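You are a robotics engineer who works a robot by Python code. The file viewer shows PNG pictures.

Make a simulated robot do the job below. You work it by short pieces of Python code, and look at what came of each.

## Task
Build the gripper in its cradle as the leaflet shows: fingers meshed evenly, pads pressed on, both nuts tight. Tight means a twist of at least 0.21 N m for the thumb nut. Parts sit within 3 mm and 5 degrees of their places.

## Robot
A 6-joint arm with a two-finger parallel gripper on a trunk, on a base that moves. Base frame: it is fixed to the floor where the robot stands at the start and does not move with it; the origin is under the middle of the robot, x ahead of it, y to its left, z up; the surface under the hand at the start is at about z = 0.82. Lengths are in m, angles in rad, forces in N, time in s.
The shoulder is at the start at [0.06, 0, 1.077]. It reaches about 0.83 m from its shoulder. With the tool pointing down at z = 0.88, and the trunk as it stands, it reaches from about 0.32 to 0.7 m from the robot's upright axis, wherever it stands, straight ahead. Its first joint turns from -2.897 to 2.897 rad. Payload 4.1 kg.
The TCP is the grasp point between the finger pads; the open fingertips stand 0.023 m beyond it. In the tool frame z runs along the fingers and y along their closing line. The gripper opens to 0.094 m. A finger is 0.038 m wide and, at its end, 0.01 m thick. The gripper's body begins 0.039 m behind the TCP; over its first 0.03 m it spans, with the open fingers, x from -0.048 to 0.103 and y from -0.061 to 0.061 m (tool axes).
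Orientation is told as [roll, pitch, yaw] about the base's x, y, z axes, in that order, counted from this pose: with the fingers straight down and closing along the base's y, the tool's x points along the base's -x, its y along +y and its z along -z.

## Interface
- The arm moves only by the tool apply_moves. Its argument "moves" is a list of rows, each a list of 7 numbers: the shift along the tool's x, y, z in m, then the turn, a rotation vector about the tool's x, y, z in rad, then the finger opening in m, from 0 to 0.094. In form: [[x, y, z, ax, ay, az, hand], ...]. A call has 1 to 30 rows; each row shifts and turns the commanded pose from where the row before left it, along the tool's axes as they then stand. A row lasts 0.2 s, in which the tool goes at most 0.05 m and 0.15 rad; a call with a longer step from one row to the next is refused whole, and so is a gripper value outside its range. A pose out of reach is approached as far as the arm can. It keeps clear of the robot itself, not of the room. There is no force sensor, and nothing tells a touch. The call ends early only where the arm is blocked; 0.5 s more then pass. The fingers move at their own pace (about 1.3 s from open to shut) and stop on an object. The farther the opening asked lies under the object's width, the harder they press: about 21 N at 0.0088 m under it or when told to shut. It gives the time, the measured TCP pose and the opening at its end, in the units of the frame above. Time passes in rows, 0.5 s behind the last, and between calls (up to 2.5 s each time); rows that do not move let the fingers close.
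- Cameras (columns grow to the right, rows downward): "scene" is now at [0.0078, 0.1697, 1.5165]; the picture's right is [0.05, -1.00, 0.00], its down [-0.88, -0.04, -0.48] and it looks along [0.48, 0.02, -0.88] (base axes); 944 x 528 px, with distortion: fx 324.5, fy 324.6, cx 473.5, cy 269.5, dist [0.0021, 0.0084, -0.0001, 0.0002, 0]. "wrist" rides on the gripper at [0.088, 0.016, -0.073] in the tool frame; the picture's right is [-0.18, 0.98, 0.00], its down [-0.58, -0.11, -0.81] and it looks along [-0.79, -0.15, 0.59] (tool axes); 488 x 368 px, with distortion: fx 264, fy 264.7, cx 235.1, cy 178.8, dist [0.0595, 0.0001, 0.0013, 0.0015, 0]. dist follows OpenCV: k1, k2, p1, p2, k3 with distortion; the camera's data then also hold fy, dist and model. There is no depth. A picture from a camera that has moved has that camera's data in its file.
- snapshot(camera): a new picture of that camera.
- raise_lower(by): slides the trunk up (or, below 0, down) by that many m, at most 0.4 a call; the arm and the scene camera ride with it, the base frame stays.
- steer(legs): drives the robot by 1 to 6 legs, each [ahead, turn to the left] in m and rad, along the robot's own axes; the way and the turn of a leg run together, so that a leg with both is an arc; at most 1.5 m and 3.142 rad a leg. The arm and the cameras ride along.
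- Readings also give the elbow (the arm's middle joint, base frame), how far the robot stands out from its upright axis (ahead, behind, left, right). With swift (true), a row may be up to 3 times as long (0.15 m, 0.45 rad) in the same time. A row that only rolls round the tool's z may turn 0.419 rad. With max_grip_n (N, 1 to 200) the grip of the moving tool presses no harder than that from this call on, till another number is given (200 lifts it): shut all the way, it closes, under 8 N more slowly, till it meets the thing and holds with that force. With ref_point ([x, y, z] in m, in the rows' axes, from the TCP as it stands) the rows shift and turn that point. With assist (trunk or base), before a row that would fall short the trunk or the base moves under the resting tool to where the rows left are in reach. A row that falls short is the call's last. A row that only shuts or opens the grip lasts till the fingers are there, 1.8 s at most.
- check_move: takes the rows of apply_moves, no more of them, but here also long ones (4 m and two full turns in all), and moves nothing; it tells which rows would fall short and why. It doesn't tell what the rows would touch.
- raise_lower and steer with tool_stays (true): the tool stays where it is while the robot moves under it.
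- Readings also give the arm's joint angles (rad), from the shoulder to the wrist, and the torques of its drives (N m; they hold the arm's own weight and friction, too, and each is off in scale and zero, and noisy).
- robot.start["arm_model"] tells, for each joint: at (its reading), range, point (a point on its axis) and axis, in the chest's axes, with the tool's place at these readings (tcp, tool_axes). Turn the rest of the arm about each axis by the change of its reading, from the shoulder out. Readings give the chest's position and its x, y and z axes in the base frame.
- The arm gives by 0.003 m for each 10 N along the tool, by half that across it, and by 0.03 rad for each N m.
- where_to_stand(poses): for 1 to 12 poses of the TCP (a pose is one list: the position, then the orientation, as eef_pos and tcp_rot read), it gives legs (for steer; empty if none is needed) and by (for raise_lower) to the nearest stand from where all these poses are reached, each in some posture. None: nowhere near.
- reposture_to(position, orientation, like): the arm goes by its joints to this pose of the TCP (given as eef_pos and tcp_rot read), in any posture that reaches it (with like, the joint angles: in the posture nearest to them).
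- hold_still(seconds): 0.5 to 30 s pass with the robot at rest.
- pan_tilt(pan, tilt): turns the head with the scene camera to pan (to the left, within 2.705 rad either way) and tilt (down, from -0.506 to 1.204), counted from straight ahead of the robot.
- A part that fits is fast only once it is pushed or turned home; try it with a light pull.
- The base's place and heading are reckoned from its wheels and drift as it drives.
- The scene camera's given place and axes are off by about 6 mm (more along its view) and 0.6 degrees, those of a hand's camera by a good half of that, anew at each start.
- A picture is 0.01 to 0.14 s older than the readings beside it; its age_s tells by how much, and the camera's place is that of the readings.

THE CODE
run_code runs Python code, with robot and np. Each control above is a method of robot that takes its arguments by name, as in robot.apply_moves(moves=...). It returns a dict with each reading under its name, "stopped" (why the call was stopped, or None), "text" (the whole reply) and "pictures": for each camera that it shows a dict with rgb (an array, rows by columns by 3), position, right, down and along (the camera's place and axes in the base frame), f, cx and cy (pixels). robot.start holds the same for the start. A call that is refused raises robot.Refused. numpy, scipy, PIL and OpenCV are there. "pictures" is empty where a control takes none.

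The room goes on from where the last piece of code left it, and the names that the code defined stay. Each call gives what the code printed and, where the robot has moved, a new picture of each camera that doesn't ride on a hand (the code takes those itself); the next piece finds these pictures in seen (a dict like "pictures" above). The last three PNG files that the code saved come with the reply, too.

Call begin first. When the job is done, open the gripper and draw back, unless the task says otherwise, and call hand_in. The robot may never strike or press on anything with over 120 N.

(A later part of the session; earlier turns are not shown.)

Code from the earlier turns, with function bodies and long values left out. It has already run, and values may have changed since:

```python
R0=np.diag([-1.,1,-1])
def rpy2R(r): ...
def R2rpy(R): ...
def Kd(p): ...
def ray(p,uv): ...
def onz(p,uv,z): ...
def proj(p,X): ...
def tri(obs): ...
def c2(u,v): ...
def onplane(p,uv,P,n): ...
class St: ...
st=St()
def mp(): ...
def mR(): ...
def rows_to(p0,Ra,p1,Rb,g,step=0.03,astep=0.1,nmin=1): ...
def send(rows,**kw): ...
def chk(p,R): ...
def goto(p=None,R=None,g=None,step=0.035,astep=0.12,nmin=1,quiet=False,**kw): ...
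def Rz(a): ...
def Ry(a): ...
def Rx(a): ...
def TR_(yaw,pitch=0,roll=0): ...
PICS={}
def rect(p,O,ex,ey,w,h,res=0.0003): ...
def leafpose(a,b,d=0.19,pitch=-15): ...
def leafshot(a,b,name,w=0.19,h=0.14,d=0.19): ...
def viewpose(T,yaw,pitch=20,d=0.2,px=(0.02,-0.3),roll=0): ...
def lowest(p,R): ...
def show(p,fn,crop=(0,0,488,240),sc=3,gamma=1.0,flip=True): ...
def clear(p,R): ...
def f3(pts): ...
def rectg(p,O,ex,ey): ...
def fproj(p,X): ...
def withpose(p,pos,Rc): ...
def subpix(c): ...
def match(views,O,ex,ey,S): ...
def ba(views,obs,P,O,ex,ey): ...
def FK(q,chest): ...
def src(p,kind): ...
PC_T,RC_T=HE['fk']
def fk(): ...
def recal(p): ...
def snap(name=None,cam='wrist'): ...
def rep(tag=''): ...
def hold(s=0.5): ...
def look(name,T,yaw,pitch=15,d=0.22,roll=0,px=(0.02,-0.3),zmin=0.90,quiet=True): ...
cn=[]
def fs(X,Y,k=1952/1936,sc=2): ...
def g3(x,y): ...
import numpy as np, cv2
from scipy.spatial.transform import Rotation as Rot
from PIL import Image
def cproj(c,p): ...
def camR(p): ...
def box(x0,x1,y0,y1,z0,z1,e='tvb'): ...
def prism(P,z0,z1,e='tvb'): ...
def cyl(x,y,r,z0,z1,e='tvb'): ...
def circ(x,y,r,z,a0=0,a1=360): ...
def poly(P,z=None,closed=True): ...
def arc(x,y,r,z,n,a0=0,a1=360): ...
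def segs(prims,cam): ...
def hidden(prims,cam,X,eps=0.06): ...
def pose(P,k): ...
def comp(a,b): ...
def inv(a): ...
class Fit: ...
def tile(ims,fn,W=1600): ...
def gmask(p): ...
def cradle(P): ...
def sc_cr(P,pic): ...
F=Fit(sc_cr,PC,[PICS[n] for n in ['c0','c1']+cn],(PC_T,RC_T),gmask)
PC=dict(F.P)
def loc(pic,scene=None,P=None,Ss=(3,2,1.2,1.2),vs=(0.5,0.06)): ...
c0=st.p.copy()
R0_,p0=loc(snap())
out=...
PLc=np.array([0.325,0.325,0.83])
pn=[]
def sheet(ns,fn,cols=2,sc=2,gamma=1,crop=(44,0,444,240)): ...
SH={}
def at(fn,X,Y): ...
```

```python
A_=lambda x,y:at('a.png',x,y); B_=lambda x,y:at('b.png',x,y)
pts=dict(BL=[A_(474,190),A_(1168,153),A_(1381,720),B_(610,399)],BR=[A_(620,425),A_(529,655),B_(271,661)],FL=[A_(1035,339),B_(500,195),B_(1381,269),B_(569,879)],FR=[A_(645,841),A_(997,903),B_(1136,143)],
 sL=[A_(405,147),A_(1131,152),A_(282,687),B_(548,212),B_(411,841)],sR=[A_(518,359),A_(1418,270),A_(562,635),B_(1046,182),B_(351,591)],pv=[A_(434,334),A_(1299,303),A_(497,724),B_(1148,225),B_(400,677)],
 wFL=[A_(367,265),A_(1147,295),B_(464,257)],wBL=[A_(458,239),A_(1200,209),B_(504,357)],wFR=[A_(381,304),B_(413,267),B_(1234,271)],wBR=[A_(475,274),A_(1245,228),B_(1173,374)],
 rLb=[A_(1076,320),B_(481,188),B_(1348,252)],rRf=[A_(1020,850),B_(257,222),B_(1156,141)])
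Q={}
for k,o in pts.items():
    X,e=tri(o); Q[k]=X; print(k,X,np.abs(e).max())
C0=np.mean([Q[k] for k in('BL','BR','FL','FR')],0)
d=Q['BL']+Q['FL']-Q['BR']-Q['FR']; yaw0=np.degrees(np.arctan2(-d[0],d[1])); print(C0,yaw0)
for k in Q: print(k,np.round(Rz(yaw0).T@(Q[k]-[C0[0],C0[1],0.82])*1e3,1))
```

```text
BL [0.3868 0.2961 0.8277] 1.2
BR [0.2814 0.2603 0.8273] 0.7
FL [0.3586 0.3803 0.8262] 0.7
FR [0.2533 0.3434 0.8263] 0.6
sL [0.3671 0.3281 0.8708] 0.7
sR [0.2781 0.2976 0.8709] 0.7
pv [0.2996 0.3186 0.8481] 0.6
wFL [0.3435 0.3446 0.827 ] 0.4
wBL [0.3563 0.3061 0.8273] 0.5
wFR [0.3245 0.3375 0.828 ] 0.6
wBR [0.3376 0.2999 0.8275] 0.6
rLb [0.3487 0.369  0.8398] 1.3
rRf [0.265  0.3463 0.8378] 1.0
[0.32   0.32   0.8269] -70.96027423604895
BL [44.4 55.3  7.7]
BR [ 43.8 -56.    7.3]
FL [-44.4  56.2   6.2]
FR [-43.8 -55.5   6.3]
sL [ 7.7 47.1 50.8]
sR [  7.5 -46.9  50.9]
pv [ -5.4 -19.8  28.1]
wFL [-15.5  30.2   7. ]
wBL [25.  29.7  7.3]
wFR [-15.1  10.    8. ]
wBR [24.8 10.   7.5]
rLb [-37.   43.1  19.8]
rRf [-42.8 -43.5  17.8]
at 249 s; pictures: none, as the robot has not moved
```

```python
def plate(P):
    a,b,t=P['pa'],P['pb'],P['pt']
    pr=[box(-a,P['w0'],-b,b,0,t,''),box(P['w1'],a,-b,b,0,t,''),box(-a,a,-b,P['wy0'],0,t,''),box(-a,a,P['wy1'],b,0,t,'')]
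    for (x0,x1,y0,y1) in((-a,a,-b,b),(P['w0'],P['w1'],P['wy0'],P['wy1'])):
        c=[(x0,y0),(x1,y0),(x1,y1),(x0,y1)]
        pr+=[poly(c,t),poly(c,0.)]+[poly([(x,y,0),(x,y,t)],closed=False) for x,y in c]
    pr.append(box(P['r0'],P['r1'],-P['rw'],P['rw'],t,P['rz']))
    for s in(-1,1):
        pr+=[cyl(P['sx'],s*P['sy'],P['sR'],t,P['sz']),cyl(P['sx'],s*P['sy'],P['sr'],P['sz'],P['sZ'],'tv')]
    pr+=[cyl(P['vx'],P['vy'],P['vR'],t,P['vz']),cyl(P['vx'],P['vy'],P['vr'],P['vz'],P['vZ'],'tv')]
    return pr
PP=dict(Px=320.,Py=320.,Pz=820.5,Prz=-71.,pa=44.5,pb=56.,pt=6.5,w0=-15.5,w1=25.,wy0=10.,wy1=30.,r0=-43.,r1=-37.,rw=44.,rz=19.,sx=7.6,sy=47.,sR=6.5,sr=3.,sz=28.,sZ=50.4,vx=-5.4,vy=-20.,vR=8.,vr=3.,vz=19.,vZ=27.6)
def sc_pl(P,pic): return [(pose(P,'P'),plate(P),'w')]
F=Fit(sc_pl,PP,[PICS[n] for n in ['p0']+pn],(PC_T,RC_T),gmask)
F.run(list(PP),Ss=(4,3,3,2,1.5,1.2,1.2),vs=(0.3,0.05))
print(np.round(F.d,2)); PP=dict(F.P)
tile([F.draw(i,sc=4) for i in (1,3,5,7)],'a.png')
```

```text
n [673, 656, 733, 773, 584, 622, 620, 646] med|r| [0.25, 0.21, 0.15, 0.23, 0.17, 0.19, 0.28, 0.18]
Px 320.37(0.11)  Py 320.05(0.11)  Pz 820.27(0.26)  Prz -70.93(0.03)  pa 44.53(0.06)  pb 56.00(0.07)  pt 7.30(0.10)  w0 -15.90(0.09)  w1 25.07(0.08)  wy0 9.56(0.06)  wy1 30.45(0.07)  r0 -43.16(0.06)  r1 -36.99(0.06)  rw 43.75(0.10)  rz 19.05(0.13)  sx 7.58(0.04)  sy 47.10(0.06)  sR 5.85(0.03)  sr 2.90(0.03)  sz 28.73(0.16)  sZ 49.59(0.19)  vx -5.44(0.06)  vy -20.11(0.06)  vR 7.74(0.04)  vr 1.61(0.09)  vz 19.54(0.18)  vZ 27.35(0.26)
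[[-0.61 -0.22 -0.28 -0.02  0.04  0.01]
 [ 0.1   0.12  0.13  0.01 -0.02 -0.01]
 [ 0.2  -0.04  0.17  0.01 -0.01 -0.02]
 [-0.06  0.24 -0.21  0.   -0.01 -0.01]
 [ 0.21  0.06 -0.15  0.   -0.02 -0.02]
 [ 0.27  0.04  0.04 -0.02 -0.04  0.02]
 [ 0.3   0.2   0.27  0.01 -0.01  0.02]
 [-0.41 -0.39  0.02 -0.03  0.01 -0.  ]]
at 249 s; pictures: none, as the robot has not moved
```

View /workdir/runs/start0/a.png

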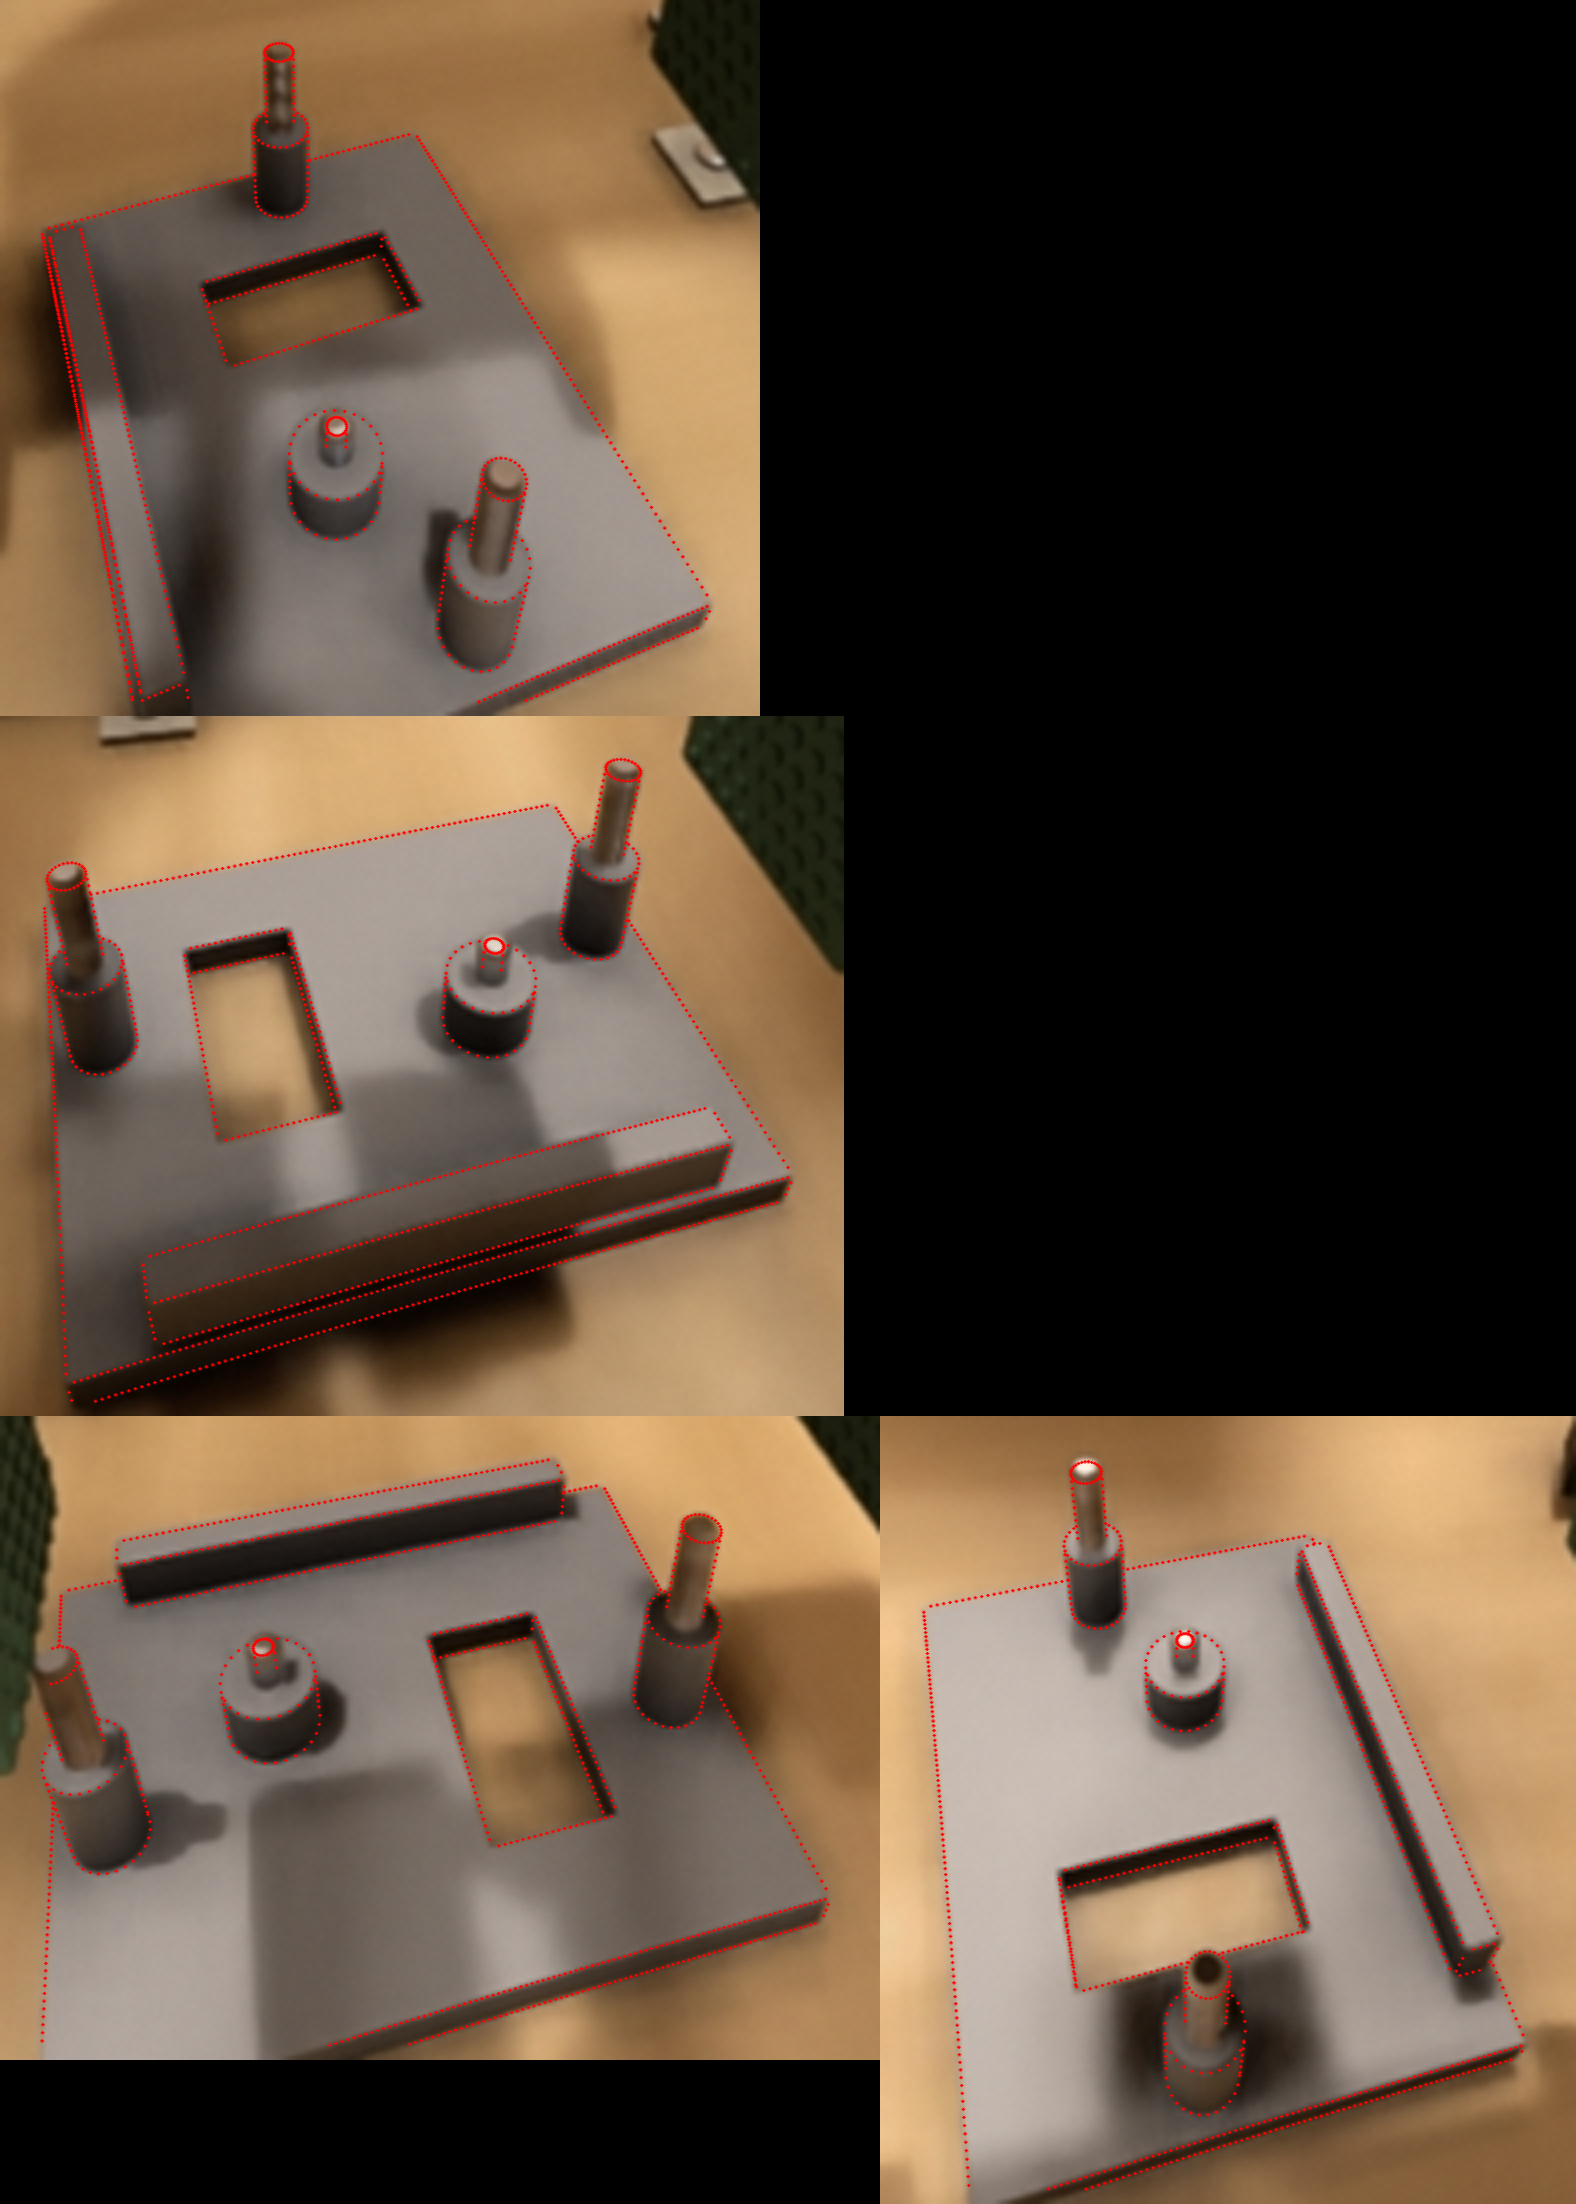

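```python
PP['vr']=2.4;PP['vZ']=27.0
def rv(R): return np.degrees(Rot.from_matrix(R).as_rotvec())
def servo(meas,pt,Rt,tol=0.5,tolz=None,atol=0.35,n=8,gain=0.8,verbose=True):
    # meas() -> (R, p in mm) of the tool; pt in mm
    tolz=tol*1.5 if tolz is None else tolz
    for k in range(n+1):
        R,p=meas(); e=np.array(pt)-p; er=rv(Rt@R.T)
        ok=np.linalg.norm(e[:2])<tol and abs(e[2])<tolz and np.abs(er).max()<atol
        if verbose and (ok or k in(0,n) or verbose>1): print(' servo',k,'err',np.round(e,2),np.round(er,2),'cmd-true',np.round(st.p*1e3-p,1))
        if ok or k==n: return ok
        if np.abs(e).max()>8 or np.abs(er).max()>6: raise RuntimeError('big error %s %s'%(e,er))
        gg=1 if np.abs(e).max()>2 else gain
        goto(st.p+gg*e*1e-3*np.array([1,1,abs(e[2])>tolz*.5]),Rot.from_rotvec(np.radians(er)*gain*(np.abs(er)>atol*.5)).as_matrix()@st.R,quiet=True); hold(0.5)
def mloc(scene,P,**kw):
    def m():
        global lastpic
        lastpic=snap(); return loc(lastpic,scene,P,**kw)
    return m
def view(pic,scene,P,fn='a.png',crop=(60,0,428,240),sc=4,**kw):
    f=Fit(scene,P,[pic],(PC_T,RC_T),gmask); Image.fromarray(f.draw(0,crop=crop,sc=sc,**kw)).save(fn)
Rg=TR_(PP['Prz']+90); pg=np.array([PP['Px'],PP['Py'],845.])
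goto([0.33,0.32,0.96],TR_(110,0),quiet=True);goto([0.32,0.32,0.93],Rg,quiet=True)
goto((pg+[0,0,20])*1e-3,Rg,step=0.02);hold(1)
servo(mloc(sc_pl,PP),pg+[0,0,15],Rg)
view(lastpic,sc_pl,PP)
```

```text
fk [0.3221 0.321  0.8649] err [ 1.7  1.  -0.1] rot [-0.33  0.08 -0.02] w 0.0941 q [-0.887, 0.613, 0.0, 1.984, -0.005, 0.55, 0.559] tq [0.62, -15.04, 0.38, -4.66, 0.01, -0.07, 0.04]
 servo 0 err [-1.71 -0.4  -5.53] [ 0.29 -0.06  0.08] cmd-true [-1.7 -0.4 -0.5]
 servo 1 err [ 0.29 -0.17 -0.37] [-0.19 -0.1   0.12] cmd-true [-1.4 -0.6 -0.9]
at 258 s; pictures: scene, a.png
```

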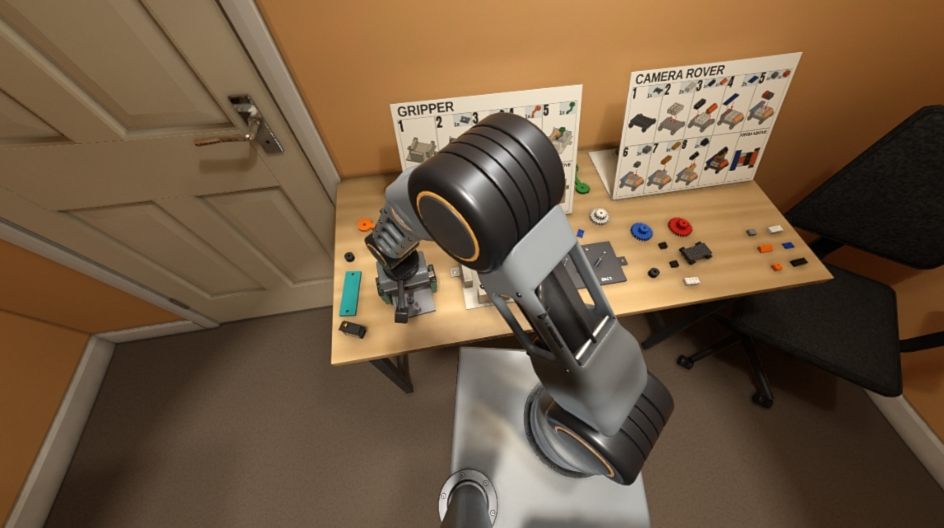

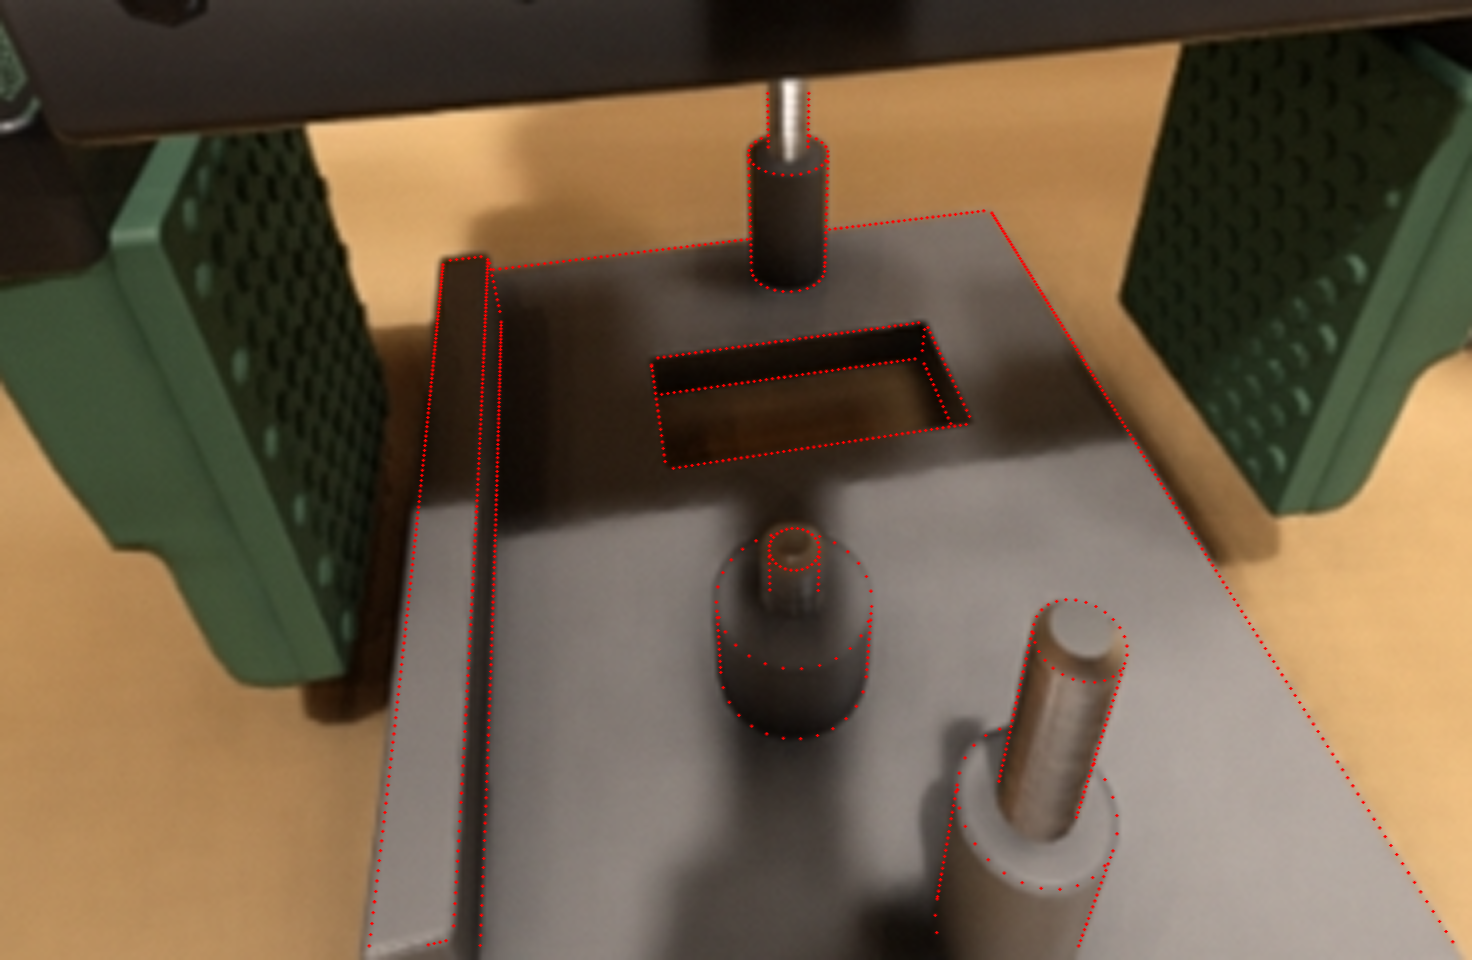

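```python
PP['vr']=2.95
goto(st.p+[0,0,-0.008],step=0.004,quiet=True);hold(.5)
servo(mloc(sc_pl,PP),pg+[0,0,7],Rg)
goto(st.p+[0,0,-0.0065],step=0.003,quiet=True);hold(.5)
servo(mloc(sc_pl,PP),pg,Rg,tol=0.7,tolz=0.6)
rep()
goto(g=0.075,nmin=1);hold(1);rep()
R_,p_=loc(snap('plg'),sc_pl,PP);print(p_-pg)
goto(st.p+[0,0,0.02],step=0.005);hold(1)
pic=snap('plheld')
# plate pose in the tool frame
def setpose(P,k,T):
    e=Rot.from_matrix(T[0]).as_euler('xyz',degrees=True); P.update({k+'rx':e[0],k+'ry':e[1],k+'rz':e[2],k+'x':T[1][0],k+'y':T[1][1],k+'z':T[1][2]}); return P
DOF=lambda k:[k+a for a in('x','y','z','rx','ry','rz')]
# held frames are given in the "upright tool frame" U = tool frame * R0 (x ahead, y left, z up at yaw 0)
U=(R0,np.zeros(3))
def held(P,k): return comp(U,pose(P,k))
setpose(PP,'h',comp(inv(U),comp(inv((R_,p_)),pose(PP,'P'))))
def sc_plh(P,pic): return [(held(P,'h'),plate(P),'t')]
F=Fit(sc_plh,PP,[pic],(PC_T,RC_T),gmask).run(DOF('h'),pv=False,Ss=(4,3,2,1.2,1.2)); PP=dict(F.P)
view(pic,sc_plh,PP)
```

```text
servo 0 err [ 1.25 -1.39 -0.75] [-0.25 -0.08  0.1 ] cmd-true [-0.5 -1.8 -1.3]
 servo 1 err [-0.2  -0.2   0.32] [-0.24 -0.04  0.11] cmd-true [-0.9 -1.7 -0.8]
 servo 0 err [-1.28 -0.54  0.06] [-0.25 -0.07  0.1 ] cmd-true [-2.  -2.1 -0.6]
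 servo 1 err [0.1  0.26 0.15] [ 0.25 -0.05  0.08] cmd-true [-1.6 -1.7 -0.5]
 fk [0.3205 0.3198 0.845 ] err [1.9 1.7 0.7] rot [-0.12  0.05 -0.13] w 0.0941 q [-0.888, 0.661, 0.0, 1.984, -0.005, 0.501, 0.562] tq [-0.03, -14.72, 0.32, -4.76, 0.03, -0.03, 0.09]
 fk [0.3201 0.3206 0.8452] err [1.5 2.5 0.9] rot [-0.07  0.01 -0.13] w 0.0886 q [-0.89, 0.661, 0.0, 1.983, -0.005, 0.501, 0.564] tq [0.18, -15.27, 0.43, -4.39, 0.06, 0.02, 0.06]
 fk [0.3201 0.3206 0.8452] err [1.5 2.5 0.9] rot [-0.07  0.01 -0.13] w 0.0885 q [-0.89, 0.661, 0.0, 1.983, -0.005, 0.501, 0.564] tq [0.23, -15.36, 0.36, -4.39, 0.04, -0.05, 0.08]
[-0.1172  0.0079 -0.3775]
 fk [0.3204 0.3209 0.8658] err [1.8 2.8 1.5] rot [-0.03 -0.03 -0.14] w 0.0885 q [-0.89, 0.607, 0.0, 1.991, -0.005, 0.546, 0.564] tq [0.0, -14.81, 0.23, -5.21, 0.0, 0.0, 0.07]
n [655] med|r| [0.22]
hx 0.16(0.04)  hy 0.04(0.03)  hz -24.35(0.05)  hrx 0.16(0.05)  hry 0.17(0.06)  hrz -89.94(0.03)
at 267 s; pictures: scene, a.png
```

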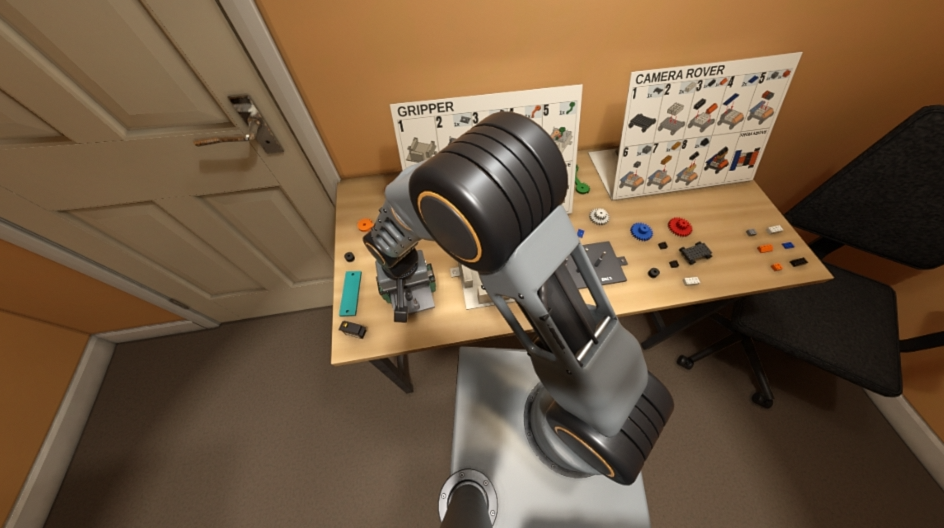

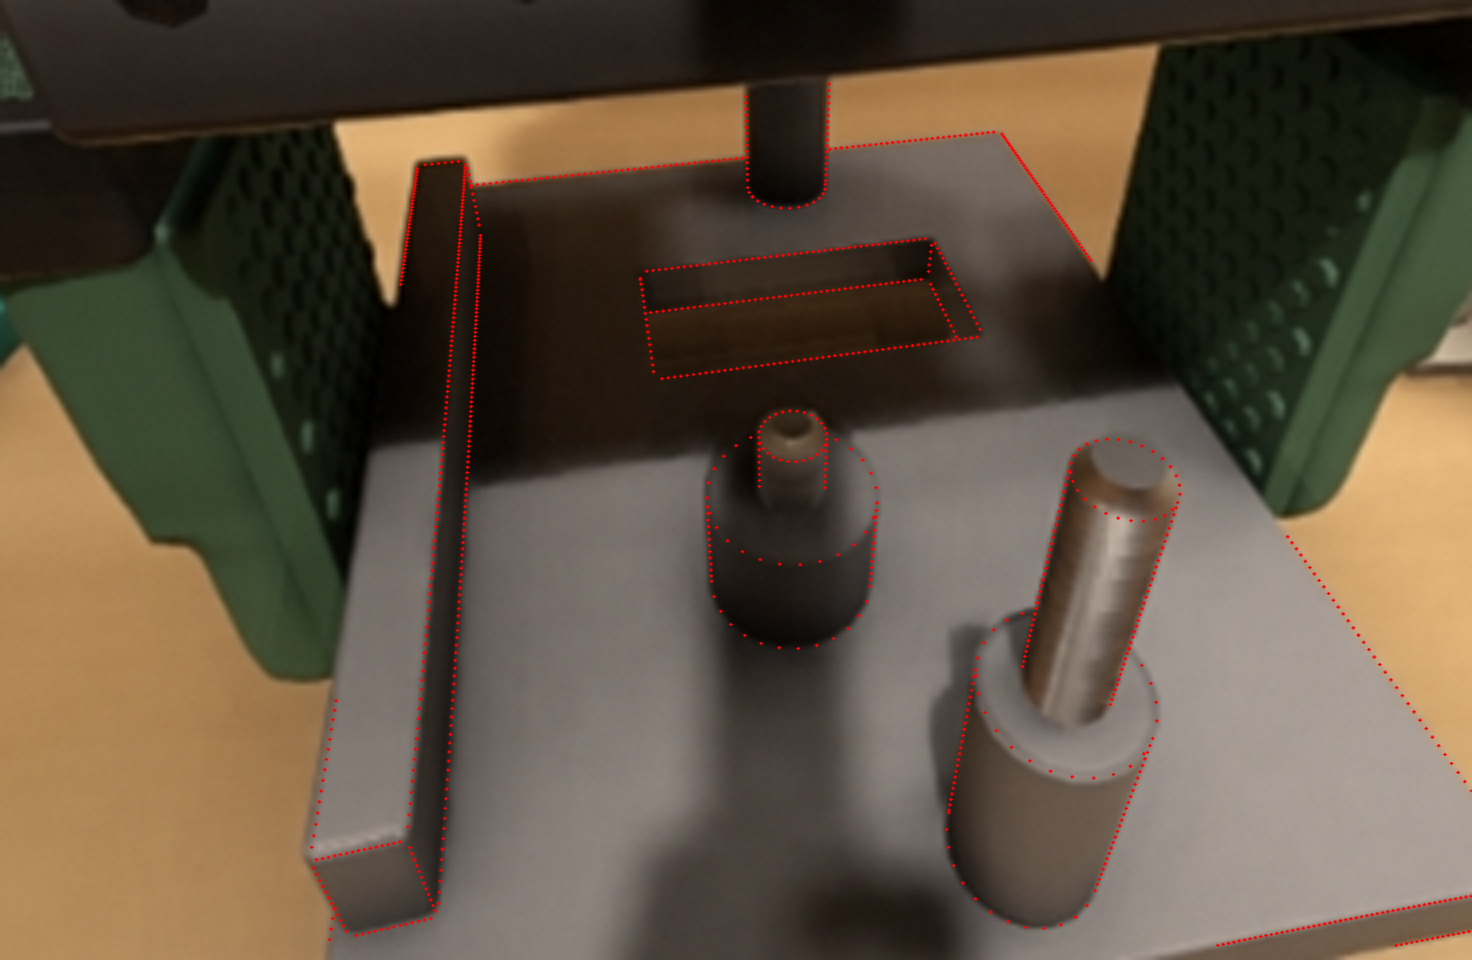

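```python
W={**PC,**PP}
def tool_for(Tobj,P,k='h'):
    return comp(Tobj,inv(held(P,k)))
Tpl=comp(pose(W,'C'),(np.eye(3),np.array([0,0,W['wz']])))
Rt,pt=tool_for(Tpl,W); print(pt,np.degrees(R2rpy(Rt)))
def sc_1(P,pic): return [(pose(P,'C'),cradle(P),'w'),(held(P,'h'),plate(P),'t')]
print(chk(pt*1e-3+[0,0,0.07],Rt))
goto([0.322,0.32,0.95],step=0.02,quiet=True)
goto(pt*1e-3+[0,0,0.07],Rt,step=0.02,astep=0.08)
goto(pt*1e-3+[0,0,0.02],Rt,step=0.015);hold(1)
pic=snap()
F=Fit(sc_1,W,[pic],(PC_T,RC_T),gmask).run(DOF('h'),Ss=(3,2,1.2,1.2),vs=(0.4,0.06)); print(F.d,F.sd[-6:],np.bincount(F.co[0][4]))
Image.fromarray(F.draw(0,crop=(0,0,488,240),sc=3)).save('a.png')
```

```text
[400.6395 149.3933 879.2597] [ -0.168    0.1628 102.94  ]
every row is in reach
 fk [0.3997 0.1506 0.9509] err [-0.9  1.2  1.7] rot [-0.09 -0.13 -0.32] w 0.0885 q [-0.419, 0.302, 0.0, 2.147, -0.009, 0.689, -1.365] tq [-0.16, -12.43, 0.36, -5.69, -0.08, -0.07, 0.1]
 fk [0.4007 0.1509 0.8997] err [0.1 1.5 0.4] rot [-0.17 -0.03 -0.54] w 0.0885 q [-0.419, 0.435, 0.0, 2.155, -0.012, 0.55, -1.358] tq [0.17, -13.47, 0.37, -4.82, -0.03, -0.11, 0.09]
n [797] med|r| [0.25]
hx 0.14(0.04)  hy 0.08(0.03)  hz -24.30(0.05)  hrx 0.09(0.05)  hry 0.27(0.06)  hrz -89.96(0.03)
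[array([-0.0526, -0.1717, -0.6458, -0.0143, -0.0392, -0.0236])] [0.1744 0.2096 0.1897 0.0579 0.0547 0.0568] [130 667]
at 275 s; pictures: scene, a.png
```

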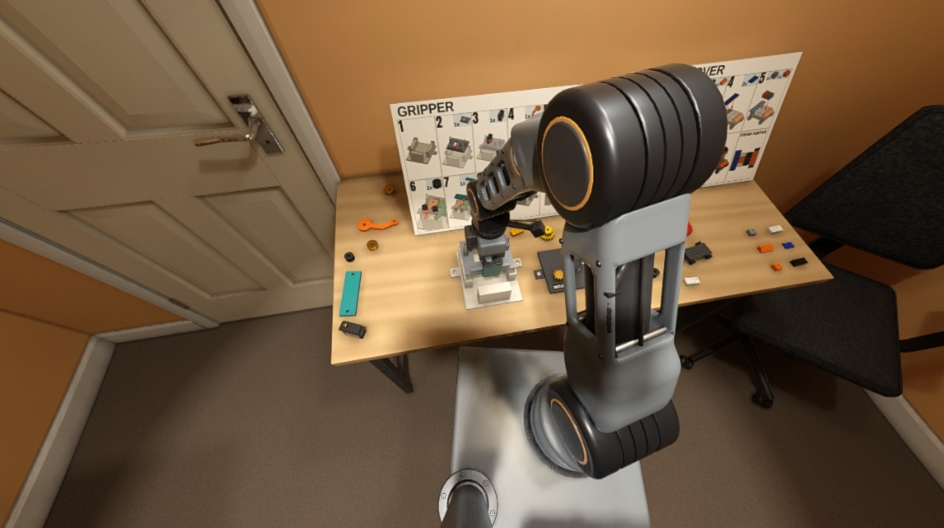

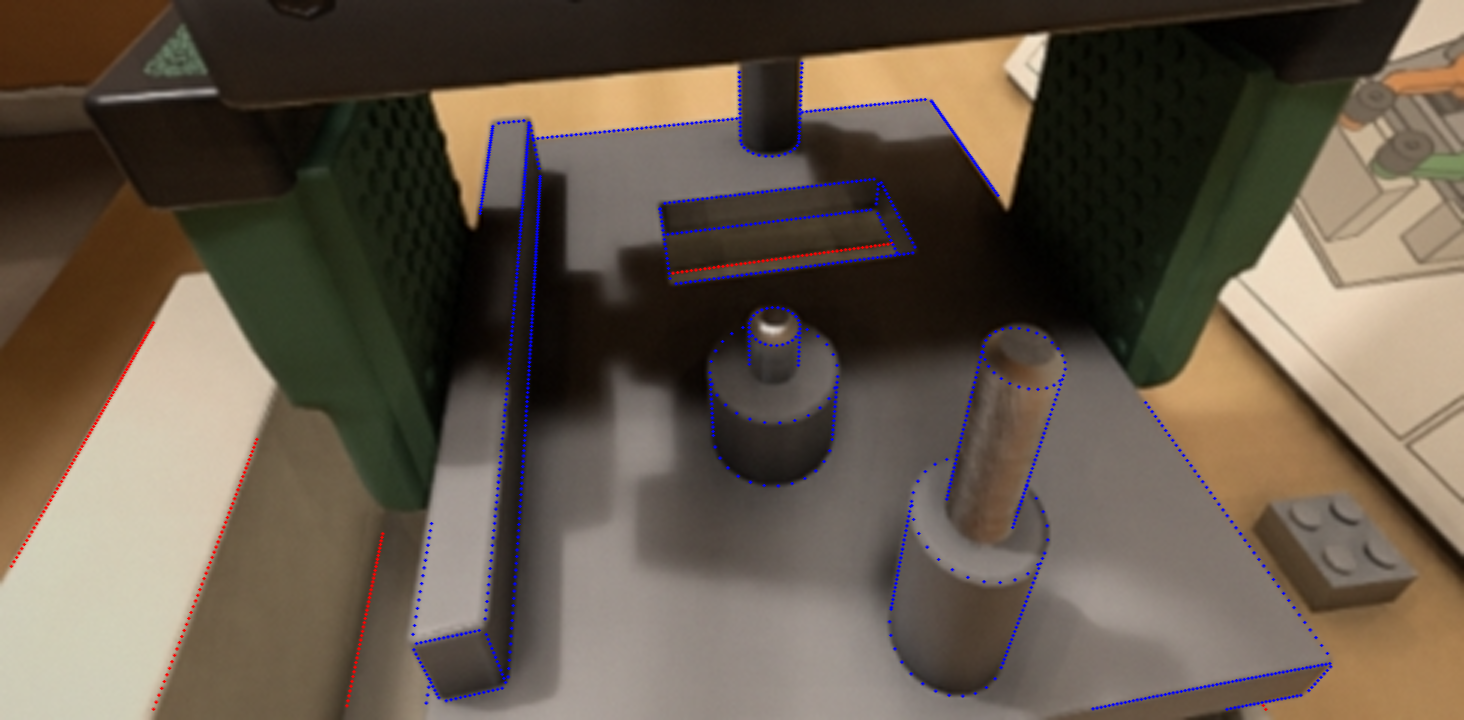

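```python
W.update(F.P); Rt,pt=tool_for(Tpl,W)
m=mloc(sc_1,W,vs=(0.3,0.05))
goto(st.p+[0,0,-0.008],step=0.004,quiet=True);hold(.5)
servo(m,pt+[0,0,11],Rt,tol=0.5,atol=0.3)
ok=servo(m,pt+[0,0,7],Rt,tol=0.35,atol=0.3,n=12)
if ok:
    for k in range(4):
        goto(st.p+[0,0,-0.0016],quiet=True);hold(.5); R,p=m(); print(np.round(Rz(13).T@(p-pt),2),np.round(rv(R@Rt.T),2),st.last['joint torques'])
F=Fit(sc_1,W,[lastpic],(PC_T,RC_T),gmask).run(DOF('h'),Ss=(3,2,1.2,1.2),vs=(0.4,0.06))
Image.fromarray(F.draw(0,crop=(0,0,488,240),sc=3)).save('a.png')
```

```text
servo 0 err [ 0.37 -0.93 -1.2 ] [0.26 0.09 0.49] cmd-true [ 0.4 -0.9 -0.1]
 servo 8 err [ 0.63 -1.39 -0.06] [ 0.26  0.1  -0.04] cmd-true [-0.1 -3.3 -0.6]
 servo 0 err [ 0.63 -1.4  -4.05] [ 0.25  0.1  -0.04] cmd-true [-0.1 -3.3 -0.6]
 servo 2 err [-0.15 -0.28 -0.14] [0.28 0.04 0.02] cmd-true [-0.5 -2.6 -1.1]
[ 0.42 -1.07  6.5 ] [-0.3  -0.1  -0.07] [0.08, -13.0, 0.33, -4.7, 0.03, -0.05, 0.05]
[0.42 0.09 4.  ] [-0.28 -0.02 -0.15] [0.16, -13.26, 0.33, -4.84, -0.01, -0.03, 0.07]
[0.47 0.15 2.5 ] [-0.29  0.01 -0.12] [0.25, -13.39, 0.4, -4.7, 0.0, -0.05, 0.06]
[ 0.95 -0.74  2.29] [-0.19 -0.09 -0.06] [0.64, -13.08, 0.28, -4.53, -0.11, 0.06, 0.09]
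n [764] med|r| [0.28]
hx 0.09(0.04)  hy 0.11(0.03)  hz -24.25(0.05)  hrx 0.05(0.05)  hry 0.24(0.06)  hrz -89.97(0.03)
at 290 s; pictures: scene, a.png
```

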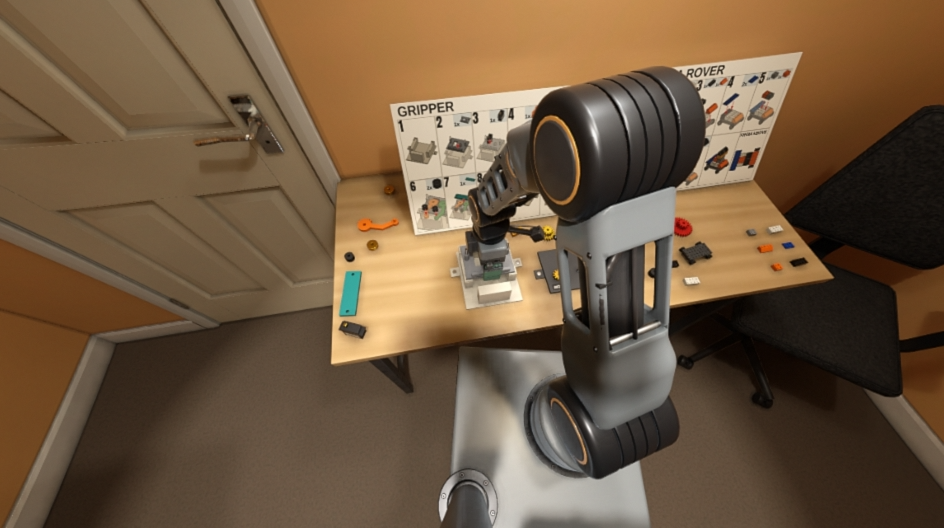

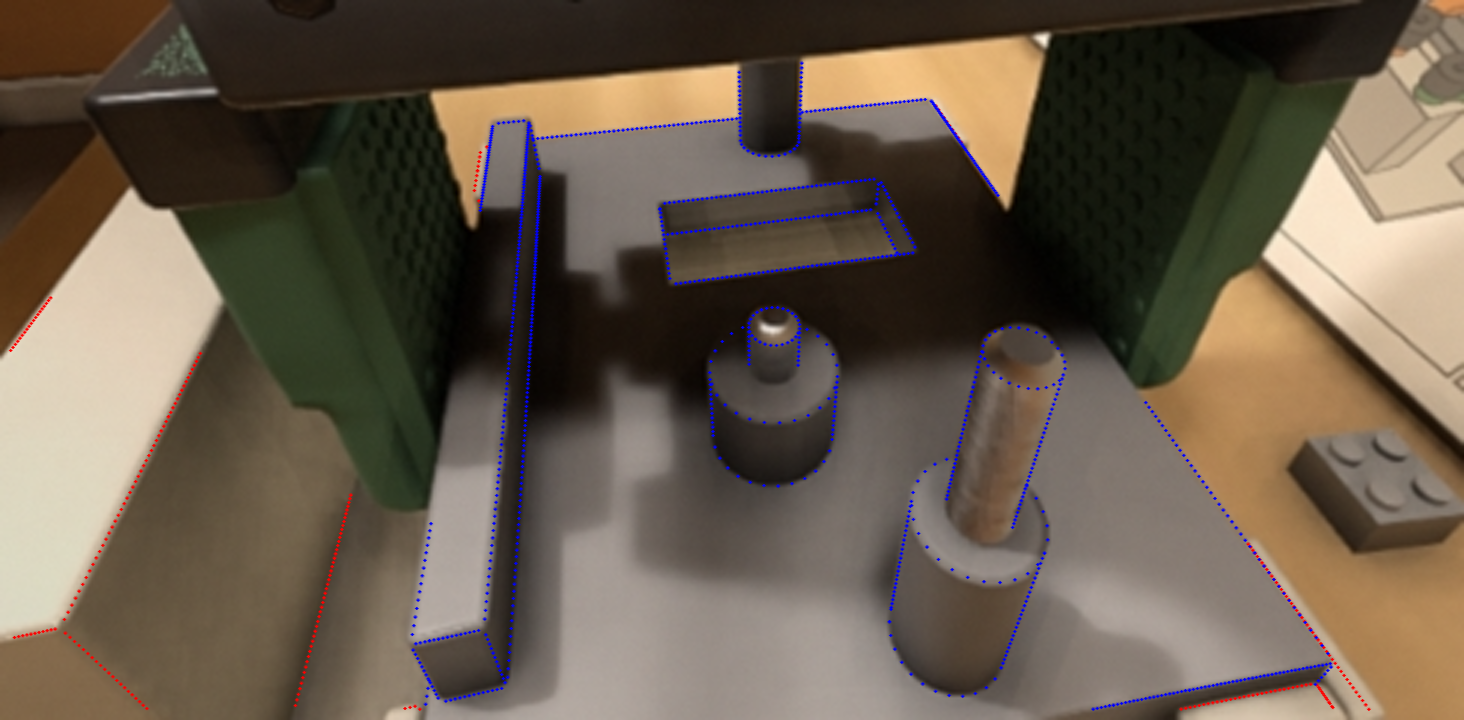

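```python
RCr=Rz(PC['Crz'])
def stat(m,pt,Rt):
    R,p=m(); e=RCr.T@(p-pt); print('at',np.round(e,2),np.round(RCr.T@rv(R@Rt.T),2),'cmd-true',np.round(RCr.T@(st.p*1e3-p),1),st.last['joint torques'],st.last['gripper_width']); return e
def nudge(d,**kw):
    goto(st.p+RCr@np.array(d,float)*1e-3,quiet=True,**kw); hold(.5)
nudge([-0.6,0.4,-1.5]); e=stat(m,pt,Rt)
nudge([-0.4*e[0],-0.4*e[1],-1.2]); e=stat(m,pt,Rt)
if e[2]>0.5: nudge([-0.4*e[0],-0.4*e[1],-1.0]); e=stat(m,pt,Rt)
F=Fit(sc_1,W,[lastpic],(PC_T,RC_T),gmask).run(DOF('h'),Ss=(3,2,1.2,1.2),vs=(0.4,0.06))
```

```text
at [-0.44  0.45  1.2 ] [-0.04 -0.09 -0.14] cmd-true [-1.1 -2.3 -3. ] [-0.42, -12.0, 0.29, -3.78, 0.15, -0.04, 0.03] 0.0885
at [-0.4   0.39  1.16] [-0.04 -0.08 -0.13] cmd-true [-0.9 -2.4 -4.2] [0.62, -10.2, 0.27, -3.03, -0.29, -0.01, 0.11] 0.0885
at [-0.31  0.28  1.19] [-0.05  0.03 -0.15] cmd-true [-0.9 -2.4 -5.2] [1.13, -9.09, 0.41, -2.77, -0.08, -0.24, -0.12] 0.0885
n [802] med|r| [0.27]
hx 0.13(0.04)  hy 0.09(0.03)  hz -24.28(0.05)  hrx 0.08(0.05)  hry 0.20(0.06)  hrz -89.94(0.03)
at 293 s; pictures: scene
```

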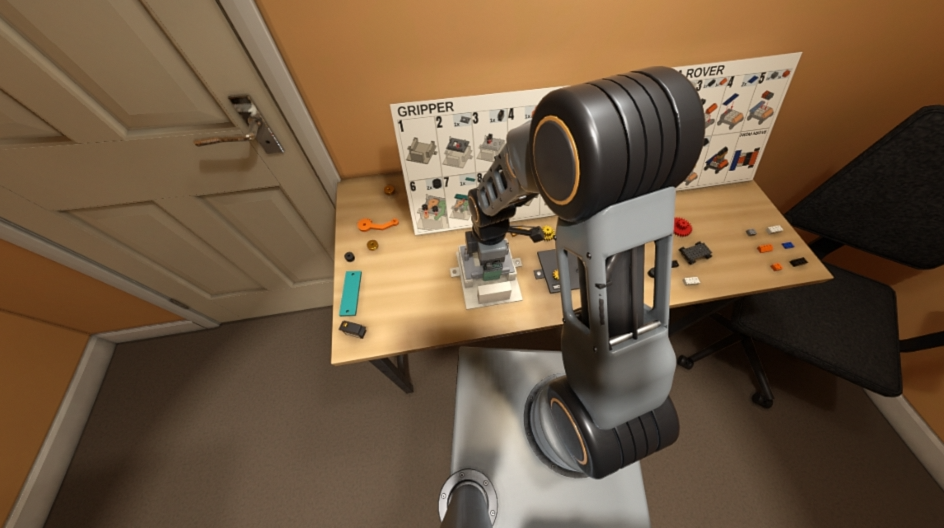

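```python
nudge([0,0,2.5]); goto(g=0.094,quiet=True); hold(1); rep()
goto(st.p+[0,0,0.06],step=0.01,quiet=True)
CC=np.array([0.395,0.148,0.865])
an=[]
for k,(yaw,pi,d) in enumerate([(103,0,.21),(55,5,.21),(13,0,.21),(-50,5,.21)]):
    if look('a%d'%k,CC,yaw,pi,d,zmin=0.915) is not None: an.append('a%d'%k)
setpose(W,'P',(np.eye(3),np.array([0,0,36.1])))
def sc_2(P,pic): return [(pose(P,'C'),cradle(P),'w'),(comp(pose(P,'C'),pose(P,'P')),plate(P),'w')]
F=Fit(sc_2,W,[PICS[n] for n in an],(PC_T,RC_T),gmask).run(DOF('P'),Ss=(3,2,1.2,1.2),vs=(0.3,0.05)); print(np.round(F.d,2)); W.update(F.P)
tile([F.draw(i,sc=3,crop=(110,0,376,225)) for i in range(len(an))],'a.png')
```

```text
fk [0.4    0.1475 0.8797] err [-0.   0.5  2. ] rot [-0.08 -0.17 -0.47] w 0.0941 q [-0.41, 0.489, 0.0, 2.161, -0.007, 0.489, -1.379] tq [0.08, -12.9, 0.34, -4.53, -0.01, -0.03, 0.06]
n [891, 1020, 988, 980] med|r| [0.27, 0.19, 0.22, 0.21]
Px -0.46(0.04)  Py -0.52(0.04)  Pz 36.59(0.08)  Prx -0.04(0.07)  Pry 0.01(0.07)  Prz 0.03(0.04)
[[-0.21 -0.17 -1.14 -0.03  0.01 -0.03]
 [-0.09 -0.05 -0.76 -0.02  0.02 -0.03]
 [-0.28 -0.22 -1.08 -0.02  0.04  0.  ]
 [-0.2  -0.02 -0.91  0.02  0.02  0.  ]]
at 309 s; pictures: scene, a.png
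```

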